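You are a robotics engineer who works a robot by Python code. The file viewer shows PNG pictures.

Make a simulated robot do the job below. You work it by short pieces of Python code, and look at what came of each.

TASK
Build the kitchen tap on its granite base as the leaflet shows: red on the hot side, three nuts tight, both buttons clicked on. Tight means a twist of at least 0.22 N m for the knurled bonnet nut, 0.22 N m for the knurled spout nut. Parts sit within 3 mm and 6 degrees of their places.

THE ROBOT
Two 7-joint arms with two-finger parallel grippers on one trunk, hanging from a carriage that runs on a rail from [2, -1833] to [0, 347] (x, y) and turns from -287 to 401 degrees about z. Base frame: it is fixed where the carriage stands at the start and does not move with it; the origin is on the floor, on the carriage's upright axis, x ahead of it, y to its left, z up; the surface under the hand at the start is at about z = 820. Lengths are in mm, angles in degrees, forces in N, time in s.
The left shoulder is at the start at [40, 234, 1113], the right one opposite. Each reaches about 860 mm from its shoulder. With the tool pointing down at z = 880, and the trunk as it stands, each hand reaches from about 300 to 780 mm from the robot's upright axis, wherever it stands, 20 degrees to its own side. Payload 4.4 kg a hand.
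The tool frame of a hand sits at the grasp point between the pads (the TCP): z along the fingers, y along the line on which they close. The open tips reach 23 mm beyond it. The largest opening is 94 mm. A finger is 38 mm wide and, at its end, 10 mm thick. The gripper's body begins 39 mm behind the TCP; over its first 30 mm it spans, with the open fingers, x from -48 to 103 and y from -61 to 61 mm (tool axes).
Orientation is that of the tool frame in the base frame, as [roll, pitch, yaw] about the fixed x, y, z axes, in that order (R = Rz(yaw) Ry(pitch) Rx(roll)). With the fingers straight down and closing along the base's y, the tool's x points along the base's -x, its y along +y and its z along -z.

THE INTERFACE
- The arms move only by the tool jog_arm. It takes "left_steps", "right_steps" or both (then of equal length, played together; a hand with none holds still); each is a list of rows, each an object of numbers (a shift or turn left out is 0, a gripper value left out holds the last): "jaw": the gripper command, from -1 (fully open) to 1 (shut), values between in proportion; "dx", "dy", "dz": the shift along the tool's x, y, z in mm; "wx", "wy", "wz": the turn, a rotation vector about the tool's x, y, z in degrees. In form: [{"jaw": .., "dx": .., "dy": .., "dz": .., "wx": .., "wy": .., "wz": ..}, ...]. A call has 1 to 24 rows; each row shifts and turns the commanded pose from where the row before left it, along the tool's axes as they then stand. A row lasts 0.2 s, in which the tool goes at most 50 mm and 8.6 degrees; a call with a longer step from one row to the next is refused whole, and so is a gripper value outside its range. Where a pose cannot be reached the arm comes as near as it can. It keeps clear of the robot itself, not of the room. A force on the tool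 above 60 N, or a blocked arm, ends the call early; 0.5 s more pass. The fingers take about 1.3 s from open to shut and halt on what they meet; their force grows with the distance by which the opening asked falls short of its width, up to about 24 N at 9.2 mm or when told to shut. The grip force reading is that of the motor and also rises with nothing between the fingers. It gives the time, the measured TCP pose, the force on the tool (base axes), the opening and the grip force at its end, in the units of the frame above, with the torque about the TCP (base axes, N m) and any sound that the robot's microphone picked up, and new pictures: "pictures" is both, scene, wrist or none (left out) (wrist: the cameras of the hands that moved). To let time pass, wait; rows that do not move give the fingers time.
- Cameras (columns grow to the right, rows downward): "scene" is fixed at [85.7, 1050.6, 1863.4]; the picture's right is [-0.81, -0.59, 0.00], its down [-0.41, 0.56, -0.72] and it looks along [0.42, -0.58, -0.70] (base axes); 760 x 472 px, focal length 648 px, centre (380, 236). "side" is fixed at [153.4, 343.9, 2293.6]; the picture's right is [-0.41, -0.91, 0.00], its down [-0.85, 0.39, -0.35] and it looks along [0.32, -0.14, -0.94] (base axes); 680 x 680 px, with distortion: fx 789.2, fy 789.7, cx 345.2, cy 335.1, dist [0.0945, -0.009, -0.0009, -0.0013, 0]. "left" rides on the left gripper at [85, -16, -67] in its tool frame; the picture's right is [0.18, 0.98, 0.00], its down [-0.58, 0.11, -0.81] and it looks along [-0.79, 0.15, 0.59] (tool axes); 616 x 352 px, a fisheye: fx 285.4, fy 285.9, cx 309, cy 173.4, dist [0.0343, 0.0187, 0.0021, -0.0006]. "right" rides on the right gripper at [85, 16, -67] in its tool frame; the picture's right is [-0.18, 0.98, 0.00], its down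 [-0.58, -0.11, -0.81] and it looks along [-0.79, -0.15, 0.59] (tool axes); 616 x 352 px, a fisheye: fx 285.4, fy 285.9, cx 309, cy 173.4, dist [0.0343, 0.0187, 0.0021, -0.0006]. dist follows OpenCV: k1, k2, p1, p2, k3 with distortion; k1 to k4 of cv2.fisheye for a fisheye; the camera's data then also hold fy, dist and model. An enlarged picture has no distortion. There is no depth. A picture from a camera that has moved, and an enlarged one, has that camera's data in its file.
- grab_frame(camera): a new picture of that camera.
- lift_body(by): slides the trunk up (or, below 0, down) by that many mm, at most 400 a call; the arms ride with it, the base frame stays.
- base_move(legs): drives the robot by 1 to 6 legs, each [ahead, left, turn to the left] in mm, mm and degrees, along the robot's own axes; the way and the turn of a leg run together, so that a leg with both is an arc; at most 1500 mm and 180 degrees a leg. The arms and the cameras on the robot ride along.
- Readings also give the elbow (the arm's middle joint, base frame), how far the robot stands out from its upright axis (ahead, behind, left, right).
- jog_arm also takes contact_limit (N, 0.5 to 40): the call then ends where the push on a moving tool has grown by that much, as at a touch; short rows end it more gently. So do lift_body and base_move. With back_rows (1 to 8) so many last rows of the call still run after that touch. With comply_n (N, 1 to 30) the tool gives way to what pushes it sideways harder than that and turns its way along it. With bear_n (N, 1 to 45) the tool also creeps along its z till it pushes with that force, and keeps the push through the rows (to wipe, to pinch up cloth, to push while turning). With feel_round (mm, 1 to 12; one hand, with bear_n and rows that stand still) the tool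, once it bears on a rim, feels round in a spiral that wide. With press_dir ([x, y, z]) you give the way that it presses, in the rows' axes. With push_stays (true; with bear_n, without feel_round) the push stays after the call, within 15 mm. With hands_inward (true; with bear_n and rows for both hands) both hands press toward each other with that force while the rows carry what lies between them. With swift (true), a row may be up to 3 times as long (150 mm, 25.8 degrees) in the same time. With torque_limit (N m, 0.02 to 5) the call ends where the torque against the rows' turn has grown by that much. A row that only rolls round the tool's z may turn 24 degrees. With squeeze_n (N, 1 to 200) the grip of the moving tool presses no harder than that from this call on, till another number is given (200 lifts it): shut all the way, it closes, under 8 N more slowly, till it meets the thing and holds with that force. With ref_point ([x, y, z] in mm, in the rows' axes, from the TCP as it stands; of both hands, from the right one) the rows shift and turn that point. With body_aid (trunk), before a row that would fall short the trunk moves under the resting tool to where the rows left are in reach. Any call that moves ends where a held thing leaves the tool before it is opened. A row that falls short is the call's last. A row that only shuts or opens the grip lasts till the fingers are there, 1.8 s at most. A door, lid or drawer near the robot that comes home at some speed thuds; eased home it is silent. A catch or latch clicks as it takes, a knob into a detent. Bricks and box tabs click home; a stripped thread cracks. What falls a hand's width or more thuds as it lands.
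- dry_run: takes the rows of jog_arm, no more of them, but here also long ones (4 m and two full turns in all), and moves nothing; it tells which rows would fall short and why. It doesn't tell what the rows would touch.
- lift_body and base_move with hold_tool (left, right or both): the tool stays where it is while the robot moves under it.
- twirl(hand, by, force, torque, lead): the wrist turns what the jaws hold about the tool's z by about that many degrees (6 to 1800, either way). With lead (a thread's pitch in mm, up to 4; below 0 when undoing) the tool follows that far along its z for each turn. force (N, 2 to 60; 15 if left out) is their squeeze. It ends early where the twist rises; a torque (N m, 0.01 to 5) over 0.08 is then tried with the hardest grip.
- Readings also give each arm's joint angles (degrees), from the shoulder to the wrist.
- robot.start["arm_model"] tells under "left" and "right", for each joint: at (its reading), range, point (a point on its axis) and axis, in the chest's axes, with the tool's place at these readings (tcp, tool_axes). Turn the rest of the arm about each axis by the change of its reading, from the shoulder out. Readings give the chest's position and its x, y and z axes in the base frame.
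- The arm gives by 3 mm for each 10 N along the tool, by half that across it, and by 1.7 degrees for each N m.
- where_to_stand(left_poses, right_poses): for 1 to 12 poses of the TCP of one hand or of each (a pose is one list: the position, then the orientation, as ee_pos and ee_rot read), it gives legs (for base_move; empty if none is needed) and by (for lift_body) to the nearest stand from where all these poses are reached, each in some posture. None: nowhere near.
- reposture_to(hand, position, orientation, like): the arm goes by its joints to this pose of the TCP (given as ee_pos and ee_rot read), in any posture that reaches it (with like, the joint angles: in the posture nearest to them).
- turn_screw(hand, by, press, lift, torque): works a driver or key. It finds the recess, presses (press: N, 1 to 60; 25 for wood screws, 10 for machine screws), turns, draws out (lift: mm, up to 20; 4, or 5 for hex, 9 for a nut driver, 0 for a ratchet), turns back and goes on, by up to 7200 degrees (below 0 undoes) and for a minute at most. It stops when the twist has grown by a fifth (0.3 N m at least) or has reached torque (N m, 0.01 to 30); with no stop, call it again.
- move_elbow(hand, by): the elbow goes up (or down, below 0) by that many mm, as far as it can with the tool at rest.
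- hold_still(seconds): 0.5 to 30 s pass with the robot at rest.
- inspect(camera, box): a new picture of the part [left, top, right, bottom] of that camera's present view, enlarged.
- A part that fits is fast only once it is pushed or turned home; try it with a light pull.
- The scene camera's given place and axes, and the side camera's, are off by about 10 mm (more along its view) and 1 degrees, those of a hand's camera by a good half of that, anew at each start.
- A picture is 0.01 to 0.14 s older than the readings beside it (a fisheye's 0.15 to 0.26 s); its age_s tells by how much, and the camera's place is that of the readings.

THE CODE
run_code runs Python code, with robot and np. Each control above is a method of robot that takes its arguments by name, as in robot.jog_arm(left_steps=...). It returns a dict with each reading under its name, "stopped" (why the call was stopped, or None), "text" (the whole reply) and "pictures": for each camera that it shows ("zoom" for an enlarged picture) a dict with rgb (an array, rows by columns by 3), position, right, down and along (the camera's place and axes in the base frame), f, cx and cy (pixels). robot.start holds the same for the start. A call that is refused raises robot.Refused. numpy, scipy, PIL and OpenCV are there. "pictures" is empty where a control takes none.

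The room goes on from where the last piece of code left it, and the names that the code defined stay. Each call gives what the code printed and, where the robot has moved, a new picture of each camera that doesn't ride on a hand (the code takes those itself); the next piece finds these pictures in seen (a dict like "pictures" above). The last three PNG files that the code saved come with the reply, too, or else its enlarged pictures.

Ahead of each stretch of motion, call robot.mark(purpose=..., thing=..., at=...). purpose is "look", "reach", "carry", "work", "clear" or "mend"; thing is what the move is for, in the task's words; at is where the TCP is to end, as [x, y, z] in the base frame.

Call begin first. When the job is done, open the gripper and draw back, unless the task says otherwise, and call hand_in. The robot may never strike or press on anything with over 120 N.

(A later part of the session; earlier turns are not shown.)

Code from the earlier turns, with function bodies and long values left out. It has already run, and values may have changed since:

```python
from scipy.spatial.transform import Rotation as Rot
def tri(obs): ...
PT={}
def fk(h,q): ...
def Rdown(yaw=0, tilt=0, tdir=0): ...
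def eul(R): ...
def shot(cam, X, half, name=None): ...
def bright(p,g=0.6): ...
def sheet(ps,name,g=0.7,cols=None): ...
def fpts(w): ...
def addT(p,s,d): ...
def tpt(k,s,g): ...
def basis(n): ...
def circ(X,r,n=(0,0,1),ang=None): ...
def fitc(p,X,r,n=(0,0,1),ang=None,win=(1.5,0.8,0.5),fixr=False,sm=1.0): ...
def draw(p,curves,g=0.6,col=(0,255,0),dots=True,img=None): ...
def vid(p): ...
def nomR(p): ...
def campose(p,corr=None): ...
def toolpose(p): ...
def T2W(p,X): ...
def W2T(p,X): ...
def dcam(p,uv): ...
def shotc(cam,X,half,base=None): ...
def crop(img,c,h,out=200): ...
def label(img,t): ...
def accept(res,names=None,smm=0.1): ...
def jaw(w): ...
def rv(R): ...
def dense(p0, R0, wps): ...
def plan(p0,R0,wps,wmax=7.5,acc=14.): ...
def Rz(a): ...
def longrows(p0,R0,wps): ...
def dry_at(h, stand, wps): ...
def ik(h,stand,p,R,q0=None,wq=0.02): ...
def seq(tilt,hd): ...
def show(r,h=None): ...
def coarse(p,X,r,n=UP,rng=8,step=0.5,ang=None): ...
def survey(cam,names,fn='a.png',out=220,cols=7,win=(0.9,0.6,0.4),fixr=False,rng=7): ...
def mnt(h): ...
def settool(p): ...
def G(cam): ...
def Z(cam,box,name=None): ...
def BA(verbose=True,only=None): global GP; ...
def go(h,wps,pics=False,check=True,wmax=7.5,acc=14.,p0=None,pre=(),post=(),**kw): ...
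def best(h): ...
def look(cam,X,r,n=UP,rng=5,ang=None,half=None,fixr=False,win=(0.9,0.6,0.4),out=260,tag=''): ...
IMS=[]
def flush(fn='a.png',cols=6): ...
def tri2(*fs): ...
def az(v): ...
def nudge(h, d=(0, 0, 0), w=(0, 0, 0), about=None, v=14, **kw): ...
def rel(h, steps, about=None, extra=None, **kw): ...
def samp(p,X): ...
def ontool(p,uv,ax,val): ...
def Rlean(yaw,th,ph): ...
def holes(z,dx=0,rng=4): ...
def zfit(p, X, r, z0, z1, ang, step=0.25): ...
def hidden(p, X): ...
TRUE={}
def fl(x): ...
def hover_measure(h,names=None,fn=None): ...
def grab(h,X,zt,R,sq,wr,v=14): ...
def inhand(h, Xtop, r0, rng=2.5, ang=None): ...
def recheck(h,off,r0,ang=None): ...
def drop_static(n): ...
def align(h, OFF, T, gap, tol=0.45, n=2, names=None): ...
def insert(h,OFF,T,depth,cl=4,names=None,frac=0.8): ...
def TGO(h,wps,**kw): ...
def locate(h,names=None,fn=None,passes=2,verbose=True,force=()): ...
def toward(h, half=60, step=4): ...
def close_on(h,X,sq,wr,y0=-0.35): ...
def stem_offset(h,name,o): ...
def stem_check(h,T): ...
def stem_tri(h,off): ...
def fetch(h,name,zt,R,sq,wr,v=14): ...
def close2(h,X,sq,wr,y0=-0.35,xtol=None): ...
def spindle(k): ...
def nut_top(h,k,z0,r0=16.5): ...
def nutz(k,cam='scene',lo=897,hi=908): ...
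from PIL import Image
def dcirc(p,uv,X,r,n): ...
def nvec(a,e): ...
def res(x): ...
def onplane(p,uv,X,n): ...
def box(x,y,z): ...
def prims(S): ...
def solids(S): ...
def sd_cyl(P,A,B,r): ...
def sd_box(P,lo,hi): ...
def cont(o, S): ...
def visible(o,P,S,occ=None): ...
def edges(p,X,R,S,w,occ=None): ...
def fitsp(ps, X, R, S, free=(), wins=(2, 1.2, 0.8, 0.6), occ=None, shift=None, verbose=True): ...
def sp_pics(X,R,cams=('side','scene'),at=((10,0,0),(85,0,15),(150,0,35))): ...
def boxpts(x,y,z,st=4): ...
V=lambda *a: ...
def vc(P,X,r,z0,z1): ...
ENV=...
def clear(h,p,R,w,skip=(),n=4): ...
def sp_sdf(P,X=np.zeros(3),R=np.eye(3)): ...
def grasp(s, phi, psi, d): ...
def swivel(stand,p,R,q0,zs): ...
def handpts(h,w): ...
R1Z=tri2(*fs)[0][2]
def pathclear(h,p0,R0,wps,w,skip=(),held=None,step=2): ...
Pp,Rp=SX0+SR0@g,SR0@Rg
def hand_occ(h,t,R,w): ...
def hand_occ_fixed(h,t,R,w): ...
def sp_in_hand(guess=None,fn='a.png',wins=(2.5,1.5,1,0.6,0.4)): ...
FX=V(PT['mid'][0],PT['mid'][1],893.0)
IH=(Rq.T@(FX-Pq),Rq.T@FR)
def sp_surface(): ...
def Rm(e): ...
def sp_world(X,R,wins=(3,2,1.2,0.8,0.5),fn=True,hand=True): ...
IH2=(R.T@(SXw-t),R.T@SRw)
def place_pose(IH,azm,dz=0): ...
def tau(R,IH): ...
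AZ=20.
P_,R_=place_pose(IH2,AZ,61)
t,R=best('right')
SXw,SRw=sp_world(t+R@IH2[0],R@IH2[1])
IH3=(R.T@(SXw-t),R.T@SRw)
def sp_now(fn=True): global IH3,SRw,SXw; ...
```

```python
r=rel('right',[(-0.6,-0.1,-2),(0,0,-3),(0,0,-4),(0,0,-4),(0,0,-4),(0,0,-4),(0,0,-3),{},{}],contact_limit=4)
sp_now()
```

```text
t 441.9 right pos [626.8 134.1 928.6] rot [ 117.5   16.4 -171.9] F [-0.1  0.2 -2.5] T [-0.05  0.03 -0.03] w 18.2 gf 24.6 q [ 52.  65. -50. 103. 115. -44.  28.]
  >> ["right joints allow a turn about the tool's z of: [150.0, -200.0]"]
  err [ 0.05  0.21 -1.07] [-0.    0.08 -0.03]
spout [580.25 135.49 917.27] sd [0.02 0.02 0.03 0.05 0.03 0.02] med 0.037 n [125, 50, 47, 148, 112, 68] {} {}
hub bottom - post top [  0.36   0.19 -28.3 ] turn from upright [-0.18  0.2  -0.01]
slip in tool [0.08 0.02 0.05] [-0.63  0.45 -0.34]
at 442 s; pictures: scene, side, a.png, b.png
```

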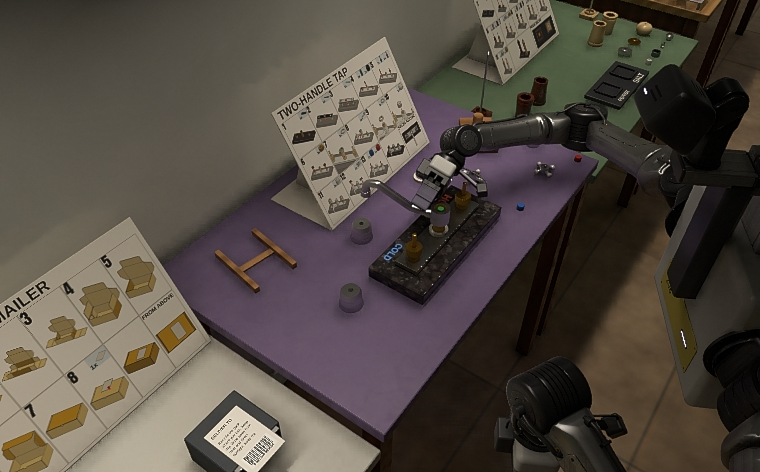

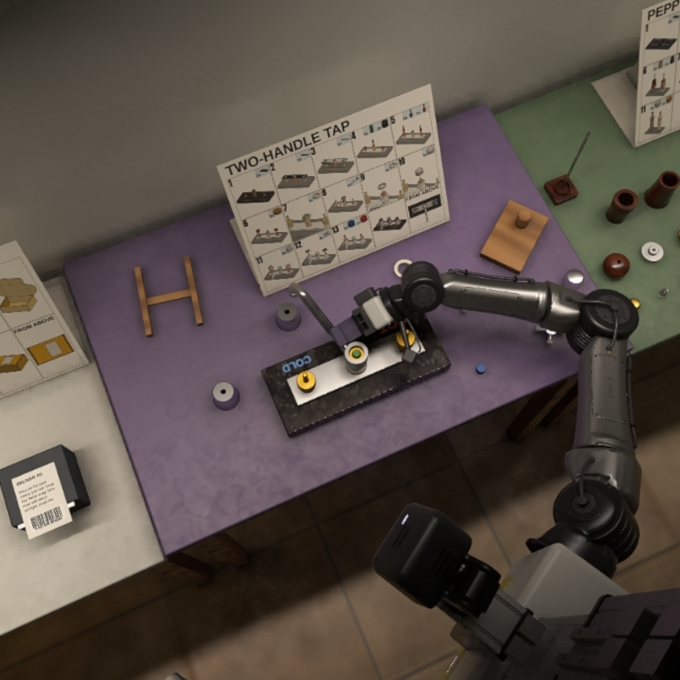

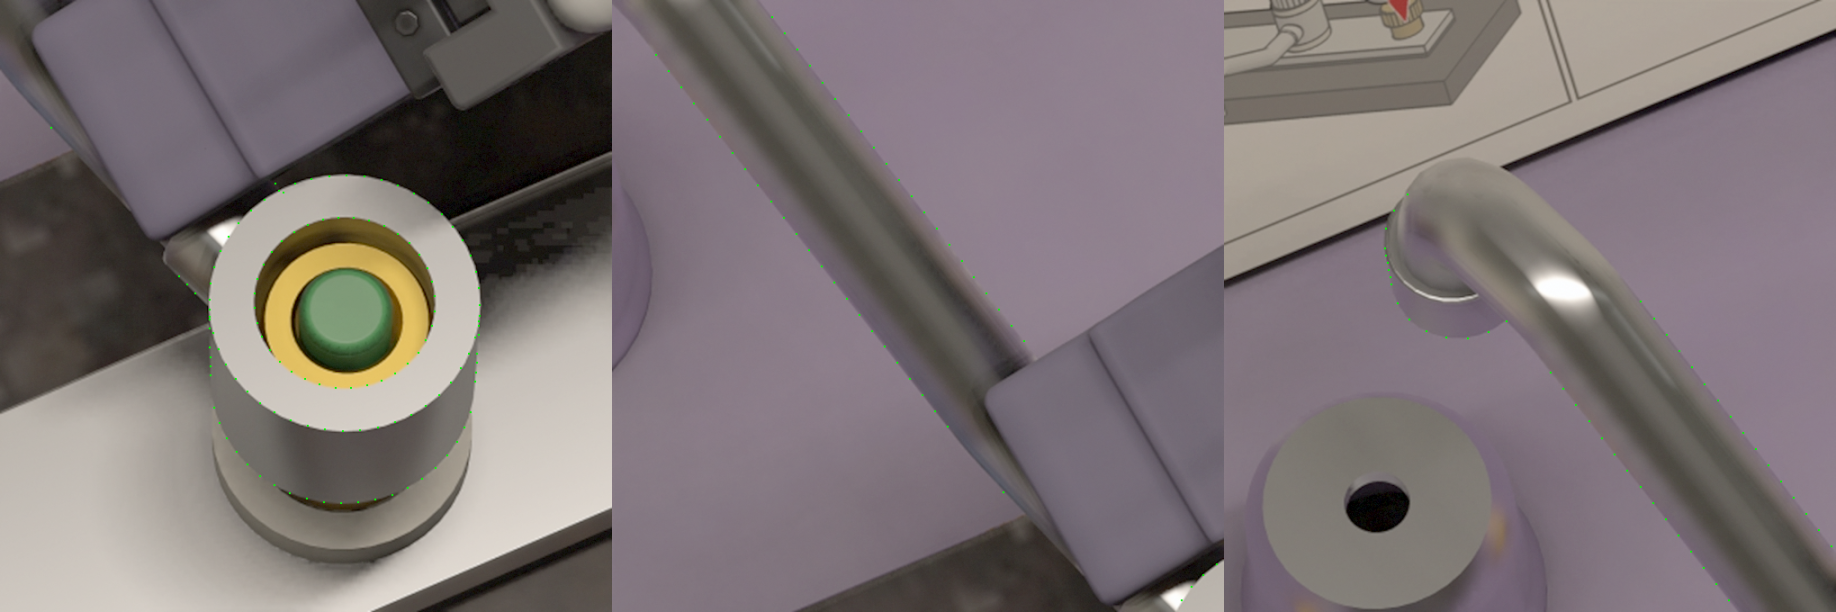

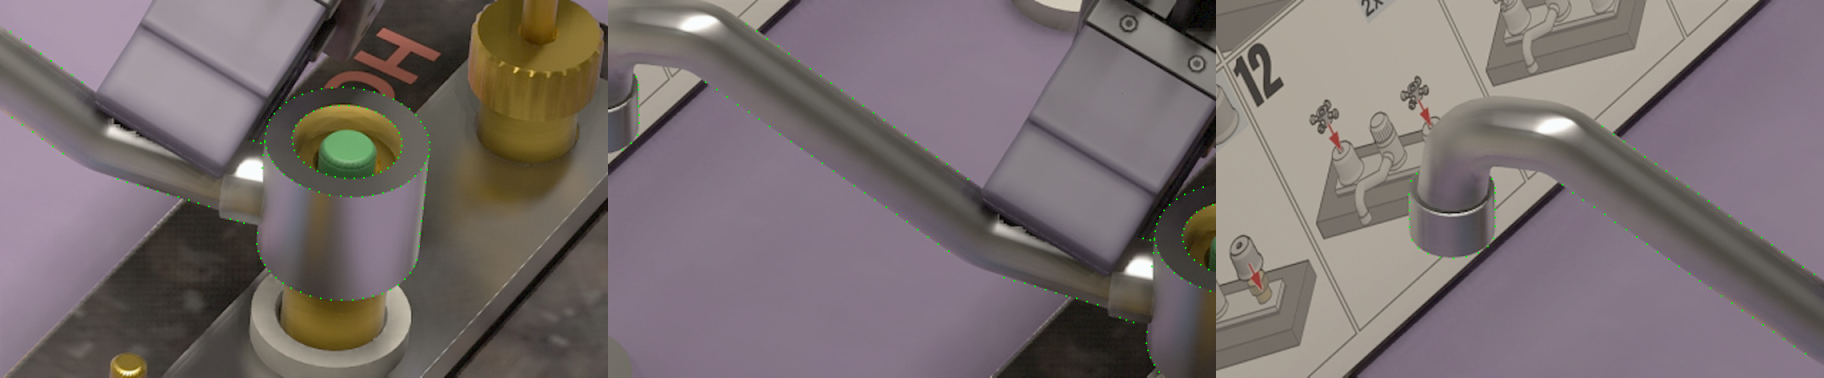

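```python
t,R=best('right')
for dz in(0,18,21,24.2): print(dz,clear('right',t-[0,0,dz],R,24,n=5))
pa=shot('side',V(575,25,950),65); pb=shot('scene',V(575,25,950),60)
D=handpts('right',18.2); cur=[t+D['bracket'][::2]@R.T]
sheet([draw(pa,cur,g=.5),draw(pb,cur,g=.5)],'a.png',1)
```

```text
0 [(11.2, 'finger', 'mid'), (20.7, 'wrist', 'hot'), (22.1, 'bracket', 'hot'), (24.2, 'housing', 'hot'), (26.9, 'finger', 'plate')]
18 [(6.8, 'bracket', 'hot'), (7.5, 'finger', 'mid'), (10.6, 'finger', 'plate'), (11.7, 'wrist', 'hot'), (14.7, 'housing', 'plate')]
21 [(4.4, 'bracket', 'hot'), (7.5, 'finger', 'mid'), (8.6, 'finger', 'plate'), (10.6, 'wrist', 'hot'), (12.4, 'housing', 'plate')]
24.2 [(2.4, 'bracket', 'hot'), (7.2, 'finger', 'plate'), (7.5, 'finger', 'mid'), (9.7, 'wrist', 'hot'), (10.3, 'housing', 'plate')]
at 442 s; pictures: a.png
```

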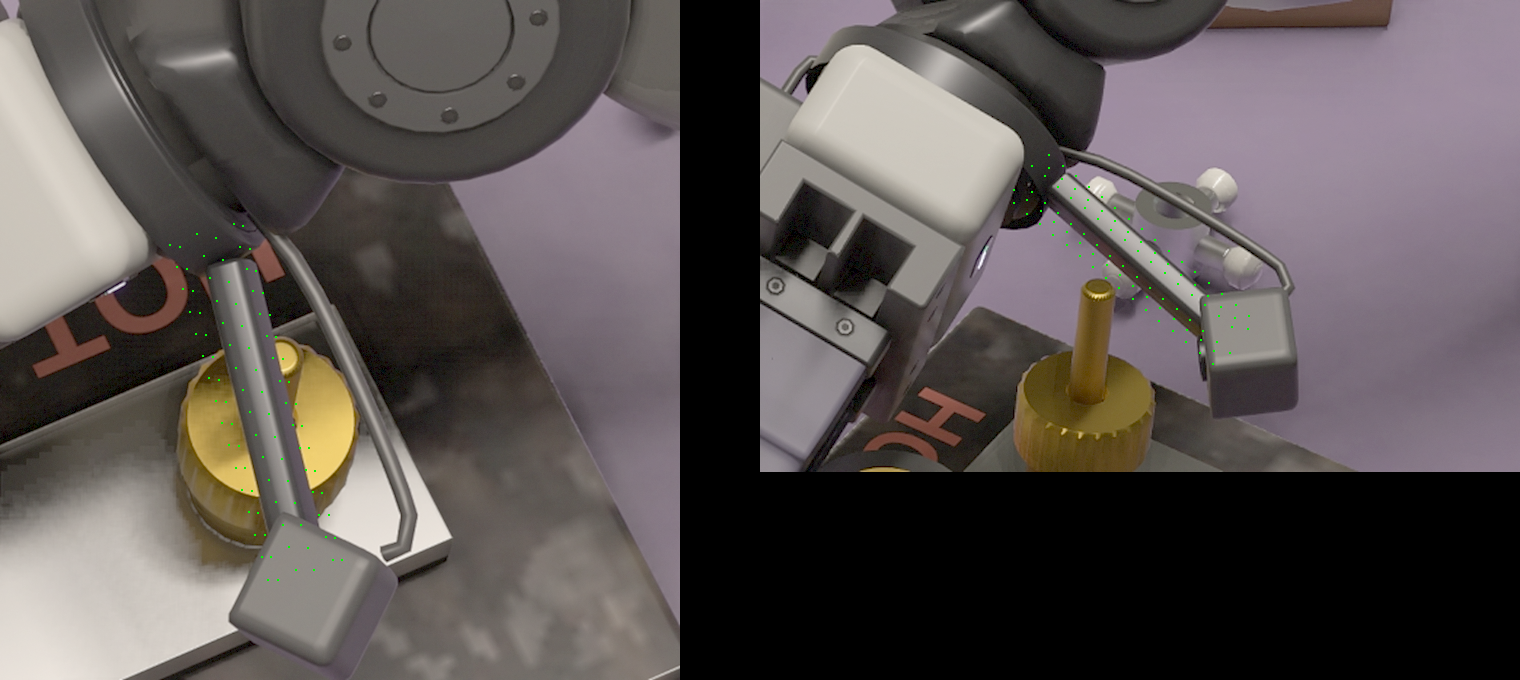

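```python
r=rel('right',[(-0.1,-0.1,-4),(0,0,-5),(0,0,-5),(0,0,-4),(0,0,-3),(0,0,-2),(0,0,-1.5),{},{}],contact_limit=3)
sp_now(); print('hub bottom z',SXw[2]-18,'ring top',R1Z)
```

```text
t 443.9 right pos [624.7 134.5 904. ] rot [ 117.5   16.4 -171.9] F [-0.1  1.  -2. ] T [ 0.    0.   -0.04] w 18.2 gf 24.4 q [ 49.  65. -50. 103. 115. -42.  25.]
  >> ["right joints allow a turn about the tool's z of: [180.0, -200.0]"]
  err [-1.24  0.1   0.4 ] [ 0.03 -0.02 -0.01]
spout [579.09 134.9  893.  ] sd [0.03 0.03 0.04 0.05 0.04 0.02] med 0.039 n [124, 48, 46, 146, 111, 69] {} {}
hub bottom - post top [ -0.77  -0.39 -52.57] turn from upright [-0.13  0.12  0.01]
slip in tool [-0.03 -0.01 -0.07] [-0.04 -0.45 -0.47]
hub bottom z 874.9992812299859 ring top 875.0700387908205
at 444 s; pictures: scene, side, a.png, b.png
```

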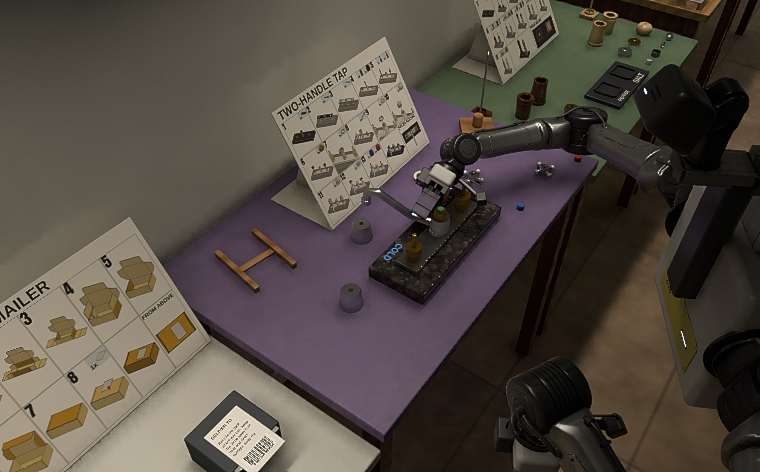

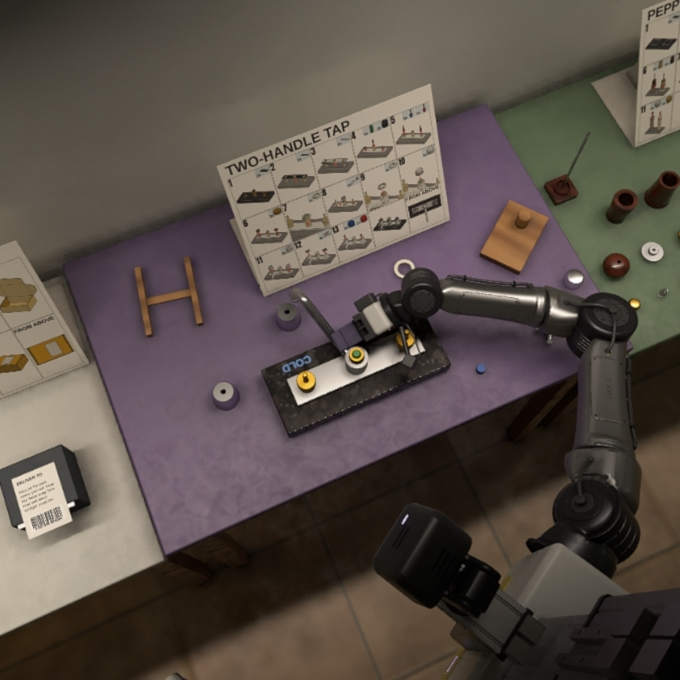

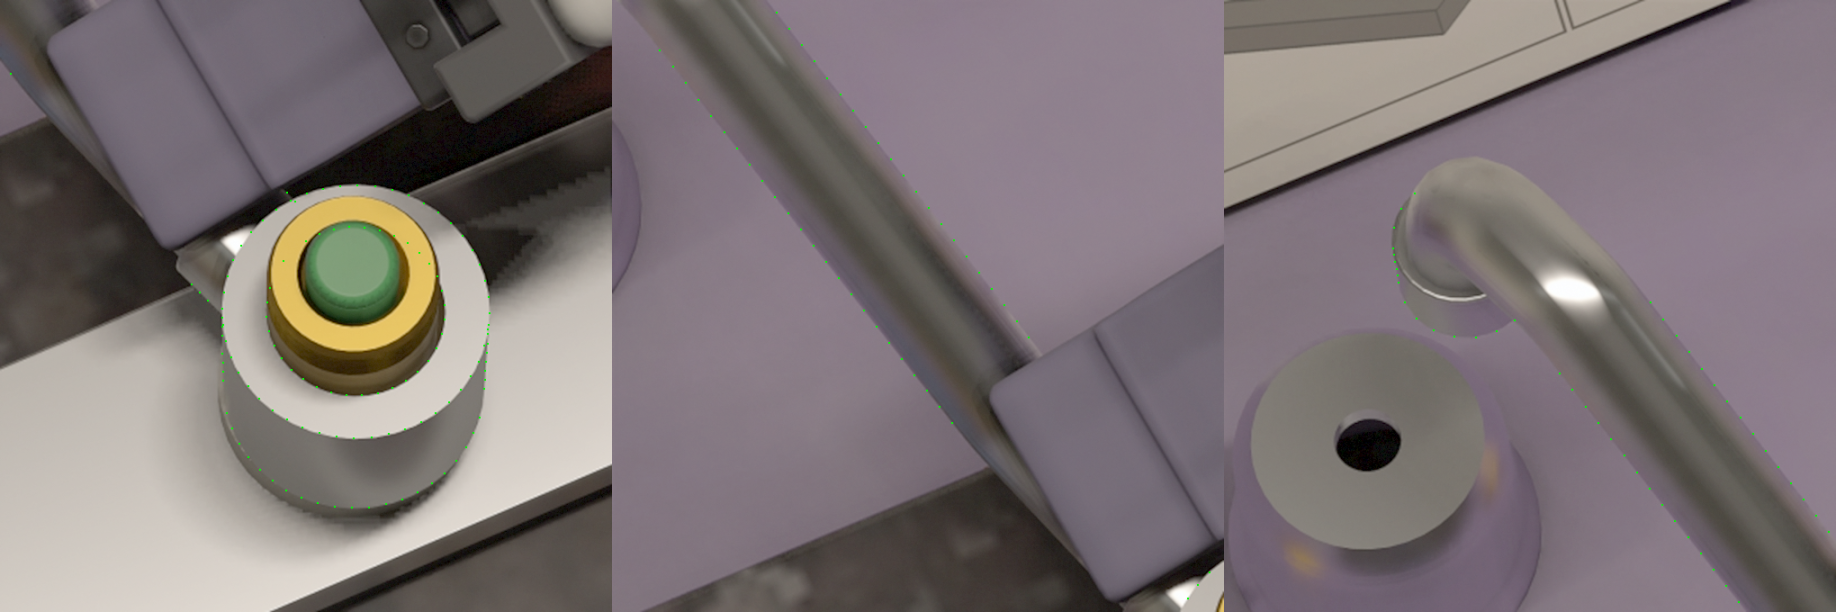

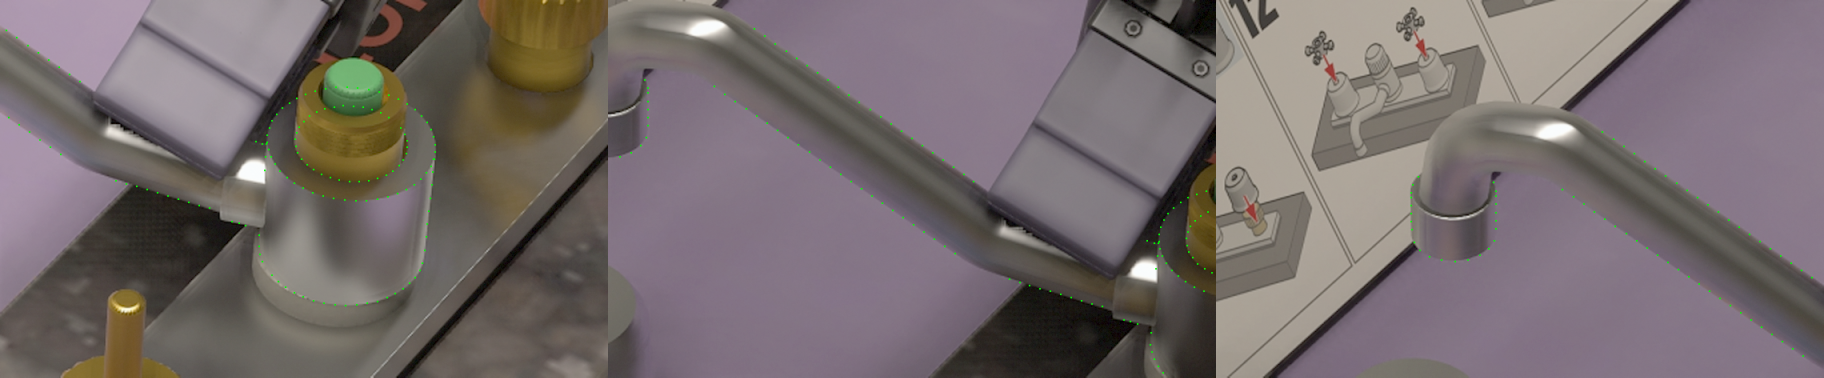

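```python
t,R=best('right'); SXs,SRs=V(PT['mid'][0],PT['mid'][1],893),Rz(AZ); ENV['spout']=lambda P:sp_sdf(P,SXs,SRs)
Gp=SXs+SRs@V(100,0,33); Rg_=Rdown(AZ)
Rmid=R@Rot.from_rotvec(np.radians(rv(R.T@Rg_))*0.15).as_matrix()
wps=[dict(p=t-R[:,2]*20+[4,0,7],R=R,v=10,r=12),dict(p=t+[35,-25,75],R=Rmid,v=30,r=40,w=34),dict(p=Gp+[0,0,75],R=Rg_,v=30,r=25),dict(p=Gp,R=Rg_,v=18)]
print(pathclear('right',t,R,wps,27,step=1)); print(pathclear('right',wps[1]['p'],Rmid,wps[2:],34,step=1))
rows,poses=plan(t,R,wps); print([(i,clear('right',p,Rr,27 if i<5 else 34,n=1)[0]) for i,(p,Rr,_) in enumerate(poses)])
print(robot.dry_run(right_steps=longrows(t,R,wps))['text'])
```

```text
(17, [((2.3, 0), ('bracket', 'hot')), ((2.5, 0), ('finger', 'spout')), ((5.7, 0), ('finger', 'mid')), ((14.8, 17), ('block', 'spout')), ((16.0, 17), ('housing', 'spout')), ((21.2, 4), ('cam', 'hot'))])
(13, [((8.1, 11), ('finger', 'spout')), ((14.8, 13), ('block', 'spout')), ((16.0, 13), ('housing', 'spout')), ((58.3, 0), ('cam', 'hot')), ((59.7, 0), ('finger', 'mid')), ((63.7, 9), ('block', 'leaflet'))])
[(0, (2.3, 'bracket', 'hot')), (1, (2.4, 'bracket', 'hot')), (2, (4.5, 'finger', 'spout')), (3, (10.0, 'finger', 'spout')), (4, (20.9, 'finger', 'spout')), (5, (38.8, 'finger', 'spout')), (6, (43.1, 'finger', 'spout')), (7, (43.1, 'finger', 'spout')), (8, (41.7, 'finger', 'spout')), (9, (39.4, 'finger', 'spout')), (10, (36.7, 'finger', 'spout')), (11, (34.2, 'finger', 'spout')), (12, (30.0, 'finger', 'spout')), (13, (20.9, 'finger', 'spout')), (14, (10.8, 'finger', 'spout')), (15, (8.1, 'finger', 'spout')), (16, (8.1, 'finger', 'spout')), (17, (8.1, 'finger', 'spout'))]
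every row is in reach
at 444 s; pictures: scene, side
```

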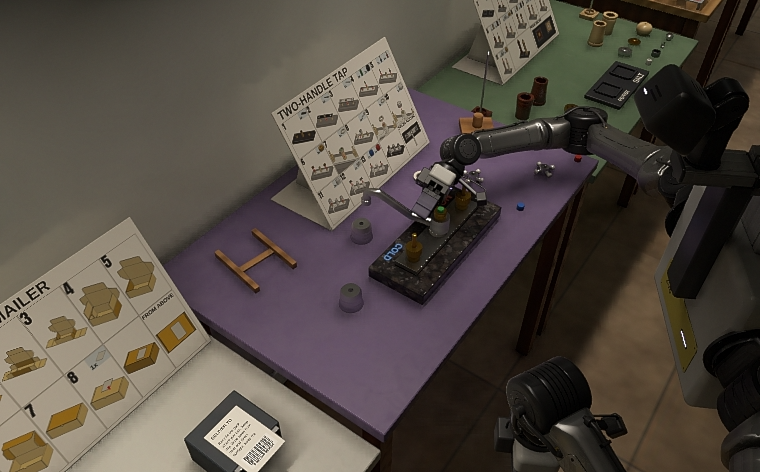

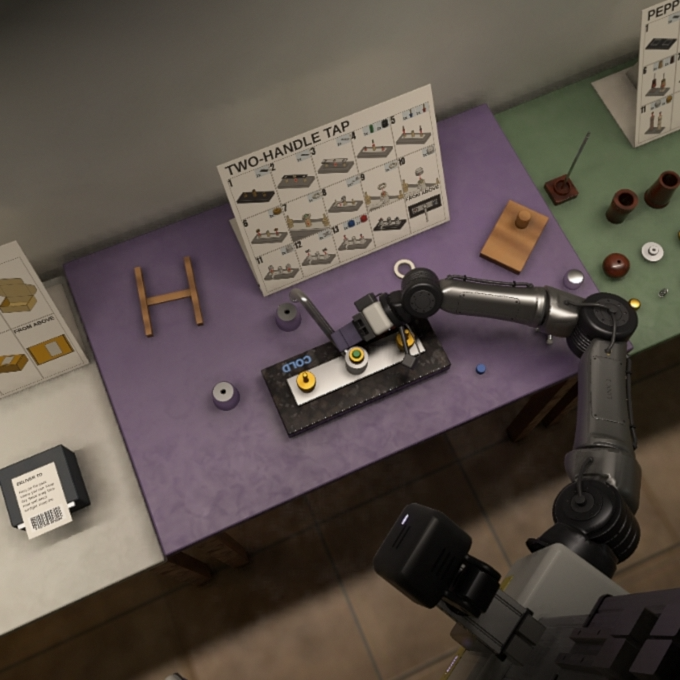

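```python
robot.mark(purpose='clear',thing='spout',at=fl(wps[1]['p']))
r=show(robot.jog_arm(right_steps=[{'jaw':jaw(27)},{},{}]),'right')
SXw,SRw=sp_world(SXw,SRw,fn=False); azn=np.degrees(np.arctan2(SRw[1,0],SRw[0,0])); print('azimuth',azn,'bottom',SXw[2]-18)
assert abs(azn-AZ)<2.5
robot.mark(purpose='reach',thing='spout',at=fl(Gp))
r=TGO('right',wps)
SXw,SRw=sp_world(SXw,SRw); azn=np.degrees(np.arctan2(SRw[1,0],SRw[0,0])); print('azimuth',azn,'bottom',SXw[2]-18)
Image.fromarray(bright(G('right'),0.7)).save('d.png')
```

```text
t 445.1 right pos [624.7 134.5 904. ] rot [ 117.5   16.4 -171.9] F [-0.3  0.1  0.6] T [ 0.02 -0.01 -0.02] w 27.2 gf 0.0 q [ 49.  65. -50. 103. 115. -42.  25.]
  >> ["right joints allow a turn about the tool's z of: [180.0, -200.0]"]
spout [579.71 135.27 893.91] sd [0.03 0.02 0.04 0.05 0.03 0.02] med 0.04 n [122, 52, 45, 143, 113, 70] {} {}
hub bottom - post top [ -0.88  -0.32 -51.64] turn from upright [-1.1   2.41 -0.01]
azimuth 19.983209504525085 bottom 875.9056177672359
t 449.2 right pos [673.  170.7 925.2] rot [-179.9    0.  -160. ] F [-0.6 -0.5  0.1] T [-0.02  0.01 -0.02] w 34.4 gf 0.0 q [  83.   41.  -74.   80.   83. -100.   47.]
  >> ["right joints allow a turn about the tool's z of: [120.0, -220.0]"]
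  rows 20 err [-0.8   1.25 -0.8 ] [-0.09 -0.03  0.  ] cam err [-0.22  0.94  0.25] [-0.05 -0.04  0.07]
spout [579.69 135.25 893.86] sd [0.03 0.03 0.04 0.06 0.05 0.04] med 0.042 n [97, 10, 0, 152, 90, 33] {} {}
hub bottom - post top [ -0.81  -0.35 -51.69] turn from upright [-1.12  2.16  0.12]
azimuth 20.113674129514198 bottom 875.8629029890212
at 449 s; pictures: scene, side, a.png, b.png, d.png
```

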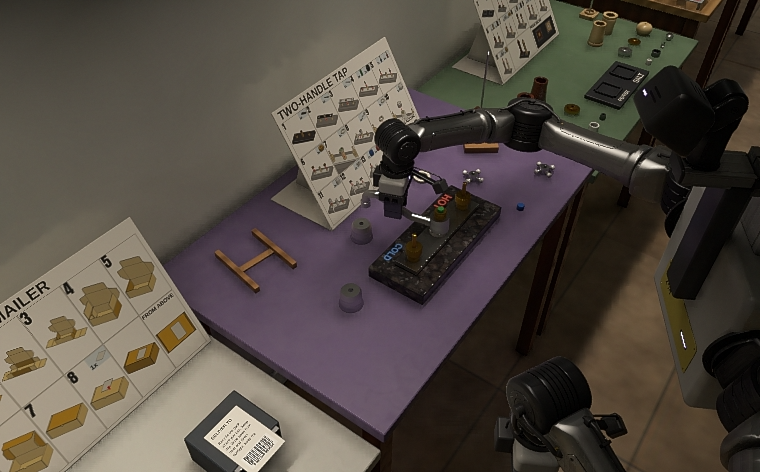

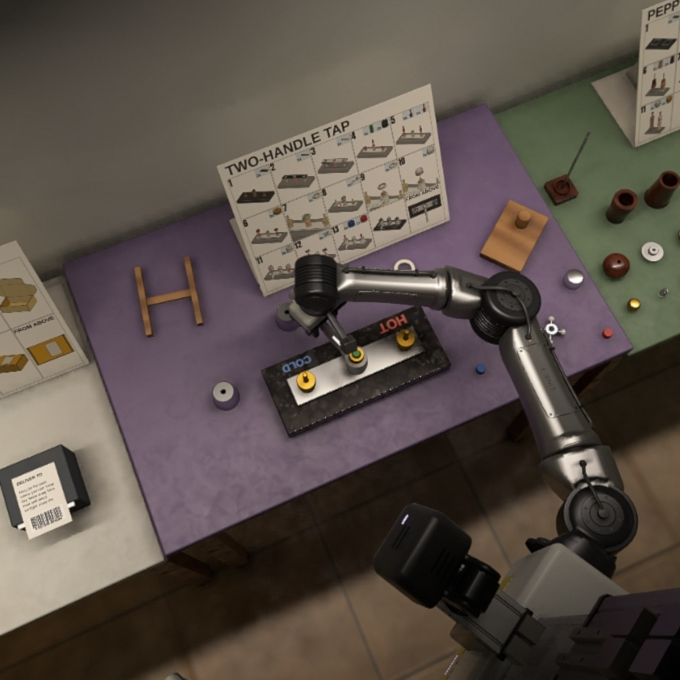

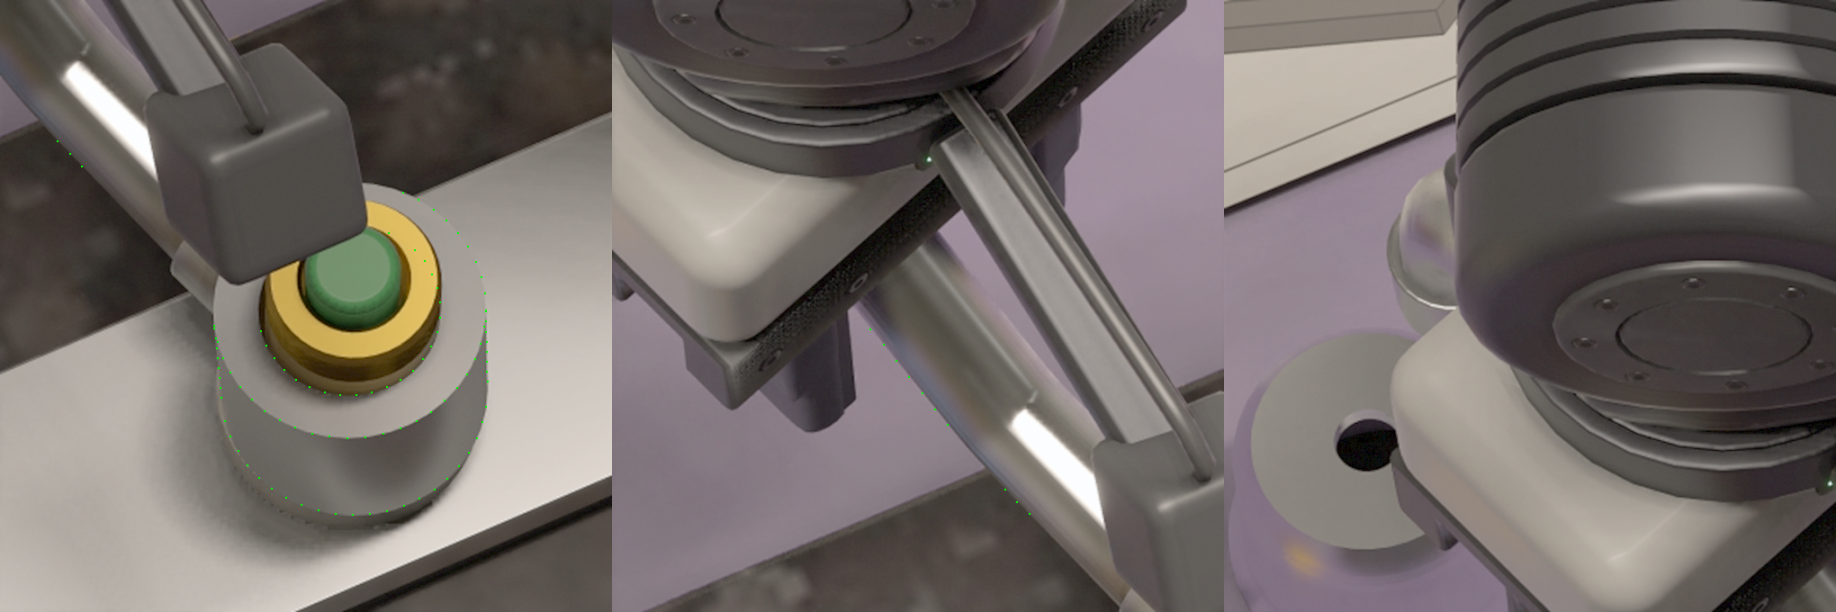

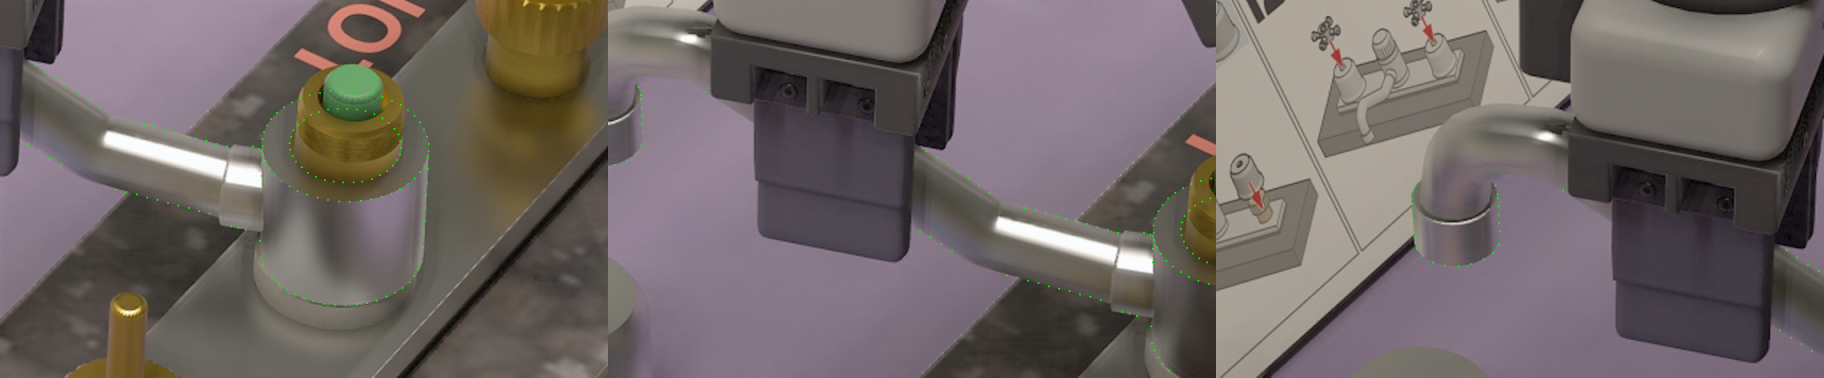

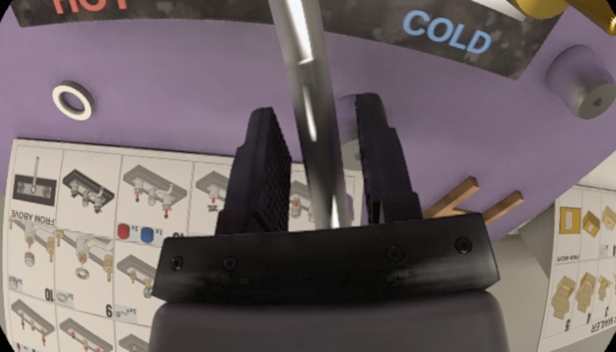

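```python
t,R=best('right'); Mx=V(PT['mid'][0],PT['mid'][1],t[2])
wps=[dict(p=Mx+Rz(a_)@V(100,-7.2,0),R=Rdown(a_),v=7,r=5) for a_ in(17,11,5,0.14)]
robot.mark(purpose='work',thing='spout',at=fl(wps[-1]['p']))
r=TGO('right',wps,contact_limit=8)
SXw,SRw=sp_world(SXw,Rz(-19.3)@SRw,wins=(4,3,2,1.2,0.8,0.5)); azn=np.degrees(np.arctan2(SRw[1,0],SRw[0,0])); print('azimuth',azn,'bottom',SXw[2]-18)
```

```text
t 451.8 right pos [680.6 128.  926.8] rot [ 179.8   -0.1 -179.6] F [ 0.2  1.  -0.1] T [0.04 0.01 0.  ] w 34.7 gf 0.3 q [  82.   46.  -73.   83.   83. -100.   64.]
  >> ["right joints allow a turn about the tool's z of: [110.0, -230.0]"]
  rows 11 err [ 0.76 -0.29  1.08] [0.2  0.1  0.26] cam err [ 1.04 -1.15  2.09] [ 0.23 -0.05  0.31]
spout [579.59 135.31 894.02] sd [0.02 0.03 0.04 0.05 0.02 0.02] med 0.04 n [103, 4, 0, 156, 110, 35] {} {}
hub bottom - post top [ -1.07   0.31 -51.53] turn from upright [  0.31   2.75 -19.73]
azimuth 0.2873912758484087 bottom 876.0183451896771
at 452 s; pictures: scene, side, a.png, b.png
```

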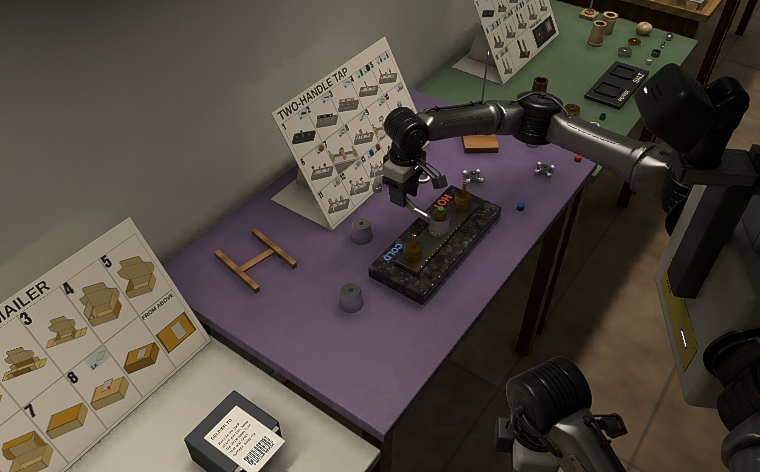

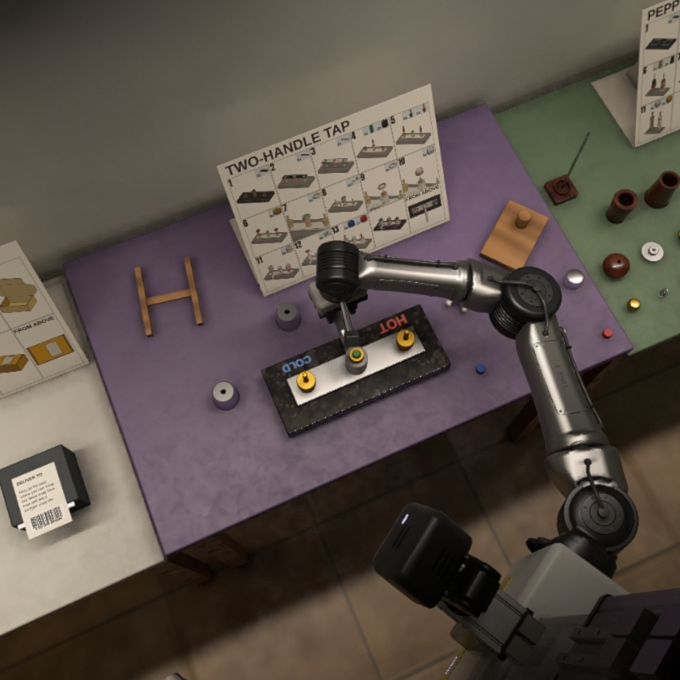

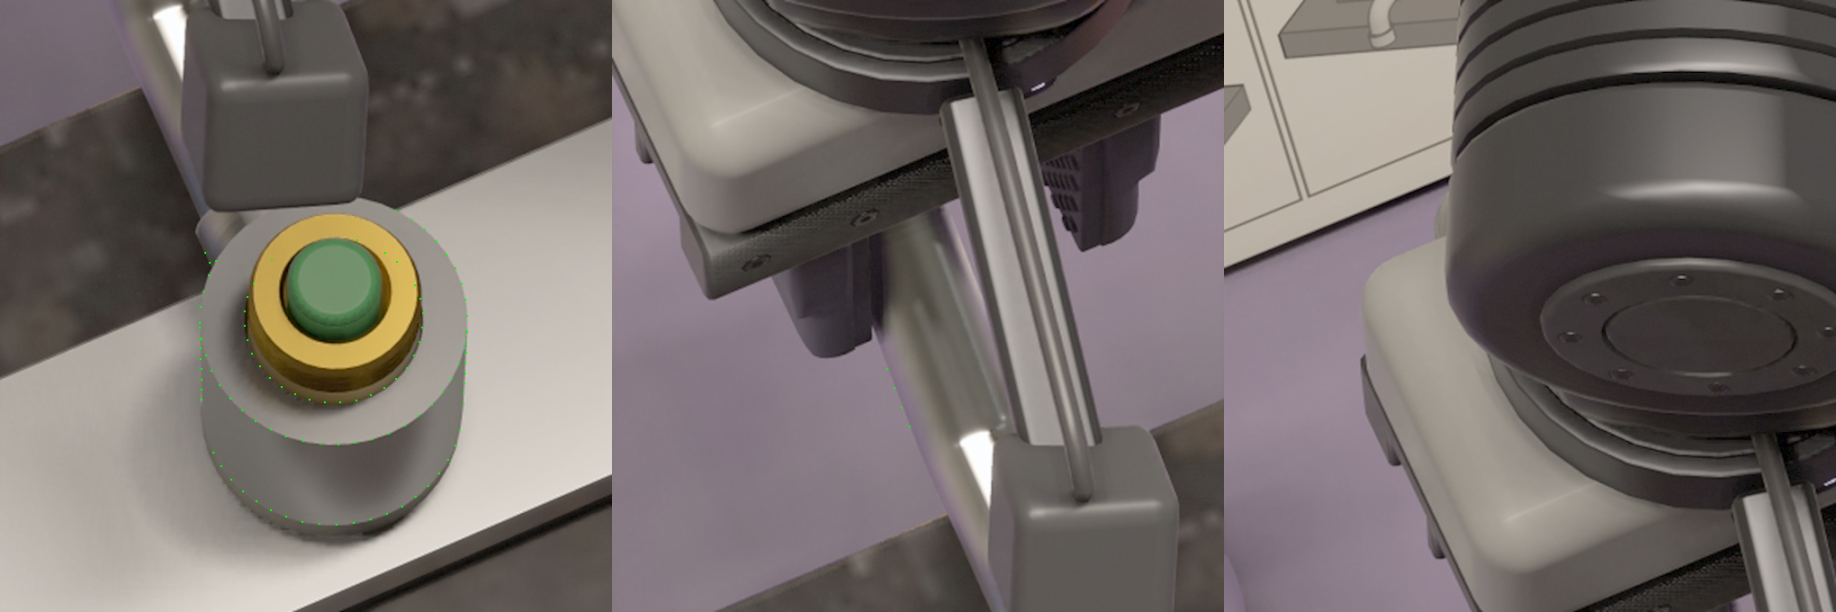

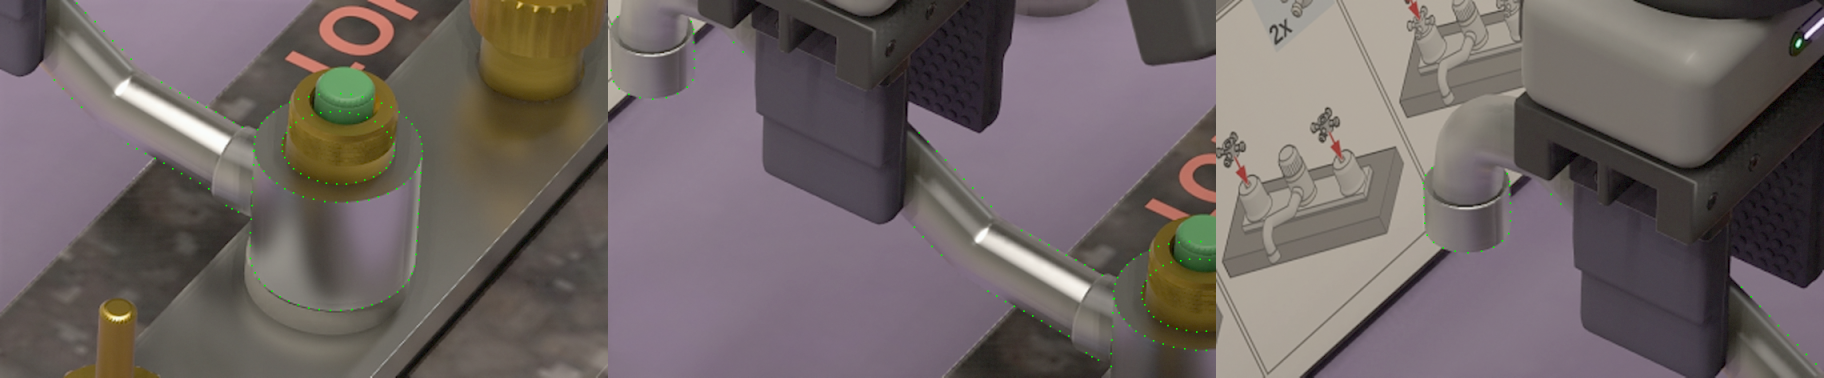

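```python
s_=G('side'); c_=G('scene')
L1=tri([(s_,(263,294)),(c_,(333,228))]); L2=tri([(s_,(450,222)),(c_,(429,143))]); L3=tri([(s_,(219,165)),(c_,(272,112))]); L4=tri([(s_,(431,85)),(c_,(385,37))]); print(L1,L2,L3,L4,sep='\n')
e1=(L2[0]-L1[0]); Lw=np.linalg.norm(e1); e1/=Lw; e2=L3[0]-L1[0]; e2-=e1*(e2@e1); Lh=np.linalg.norm(e2); e2/=Lh; LR=np.array([e1,e2,np.cross(e1,e2)]); L0=L1[0].copy()
ENV['leaflet']=lambda P:sd_box((P-L0)@LR.T,(-3,-3,-3),(Lw+3,Lh+3,3))
SXs,SRs=SXw.copy(),SRw.copy(); FR=Rz(0.14)
t,R=best('right'); X=PT['ring2']; YW=-25
wps=[dict(p=t+[0,5,8],R=R,v=10,r=6),dict(p=t+[-5,5,62],R=R,v=30,r=25),dict(p=[715,30,975],R=Rdown(YW*.6),w=58,v=42,r=50),dict(p=[X[0],X[1],915],R=Rdown(YW),v=35,r=30),dict(p=[X[0],X[1],868],R=Rdown(YW),v=20)]
rows,poses=plan(t,R,wps); print([(i,clear('right',p,Rr,34.7 if i<5 else 58,n=1,skip=('ring2',))[0]) for i,(p,Rr,_) in enumerate(poses)])
robot.mark(purpose='reach',thing='second white ring',at=fl([X[0],X[1],847]))
r=TGO('right',wps)
IMS.clear(); t,R=locate('right',force=['ring2'],fn=True); flush('a.png'); print('ring in tool',R.T@(X-t))
Image.fromarray(bright(G('right'),0.7)).save('d.png')
```

```text
(array([799.78, 239.85, 833.46]), array([1.95, 1.95]))
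(array([ 801.5 , -178.1 ,  824.36]), array([2.01, 2.01]))
(array([ 951.46,  236.83, 1084.85]), array([0.66, 0.66]))
(array([ 952.15, -178.24, 1084.67]), array([0.77, 0.77]))
[(0, (0.4, 'finger', 'spout')), (1, (3.5, 'finger', 'spout')), (2, (5.7, 'finger', 'spout')), (3, (12.4, 'finger', 'spout')), (4, (22.2, 'finger', 'spout')), (5, (16.5, 'finger', 'spout')), (6, (40.8, 'finger', 'spout')), (7, (64.4, 'finger', 'spout')), (8, (82.0, 'finger', 'leaflet')), (9, (64.8, 'finger', 'leaflet')), (10, (52.1, 'finger', 'leaflet')), (11, (41.6, 'finger', 'leaflet')), (12, (29.1, 'finger', 'table')), (13, (23.0, 'finger', 'table'))]
t 455.1 right pos [740.6 -45.7 866.5] rot [-179.5    0.2  154.9] F [ 0.1  0.  -0.6] T [ 0.02 -0.01 -0.01] w 58.3 gf 0.1 q [ 75.  61. -73.  76.  82. -93.  67.]
  >> ["right joints allow a turn about the tool's z of: [100.0, -240.0]"]
  rows 16 err [ 1.4  -0.94 -1.5 ] [-0.54  0.03 -0.1 ] cam err [-0.81 -1.71 -1.9 ] [-0.46  0.09 -0.09]
locate [739.17 -47.17 866.22] sd [0.16 0.2  0.2 ] vs reading [-1.43 -1.47 -0.28] used ['ring2', 'hA'] rms 0.76
ring in tool [ 1.1   2.51 37.36]
at 455 s; pictures: scene, side, a.png, d.png
```

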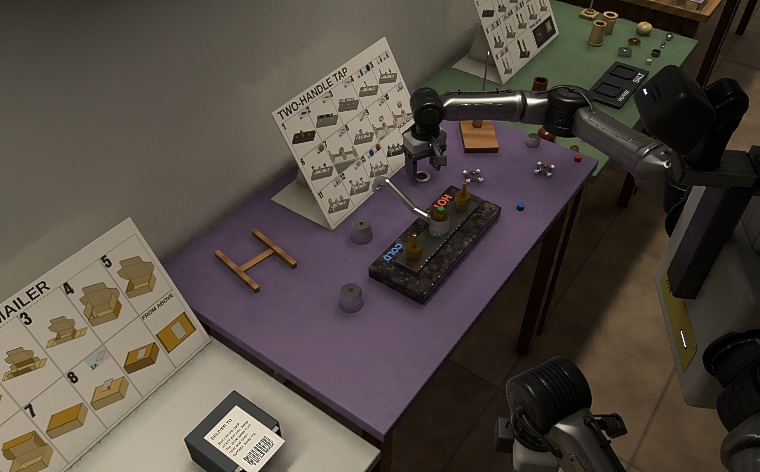

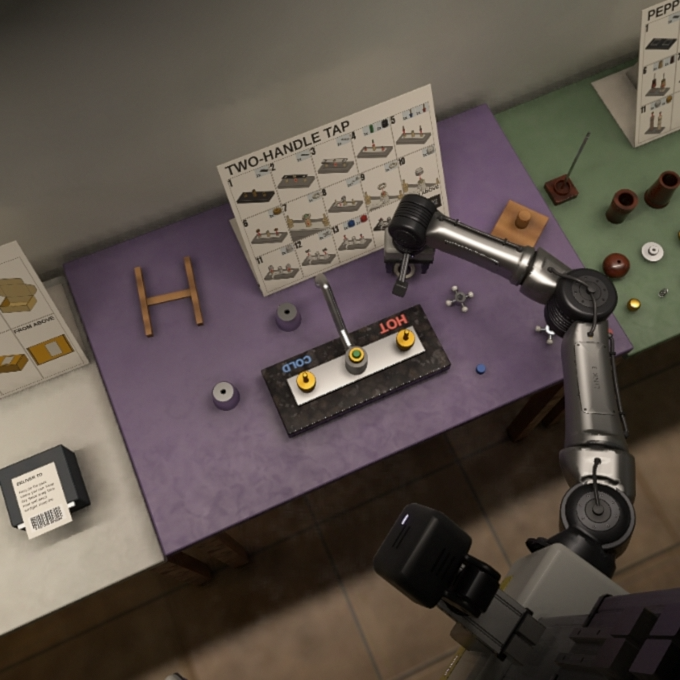

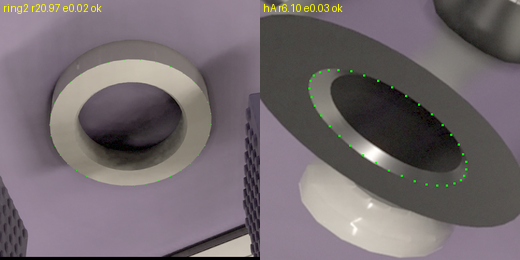

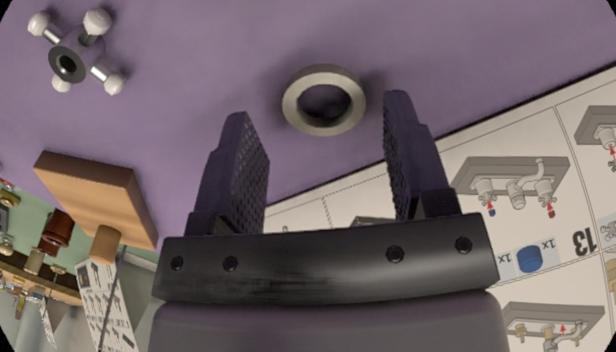

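```python
X=fetch('right','ring2',847.2,Rdown(YW),15,(38,44),v=10)
t,R=TRUE['right']; print('tips above table',t[2]-23-822.1)
assert t[2]<848.3
o=close2('right',X,15,(38,44),y0=0.0)
IMS.clear(); drop_static('ring2'); OFF=inhand('right',X,20.97,ang=np.r_[-60:61:4,120:241:4]+YW); flush('a.png')
```

```text
t 456.4 right pos [738.4 -41.7 850.5] rot [179.8   0.  154.9] F [-1.  -1.1 -0.5] T [0.   0.   0.01] w 58.3 gf 0.0 q [ 74.  61. -74.  75.  82. -90.  67.]
  >> ["right joints allow a turn about the tool's z of: [100.0, -240.0]"]
  rows 6 err [-0.8   3.06  3.3 ] [ 0.18 -0.08 -0.1 ] cam err [-0.21  2.03  2.94] [ 0.19 -0.09 -0.1 ]
locate [738.62 -44.02 849.81] sd [0.16 0.2  0.19] vs reading [ 0.22 -2.32 -0.69] used ['ring2', 'hA'] rms 0.82
in tool [-0.84 -0.5  20.97]
tips above table 4.707586714143872
Traceback (most recent call last):
  File "code134", line 3, in <module>
    assert t[2]<848.3
           ^^^^^^^^^^
AssertionError
at 456 s; pictures: scene, side, 1357_zoom.png, 1358_zoom.png
```

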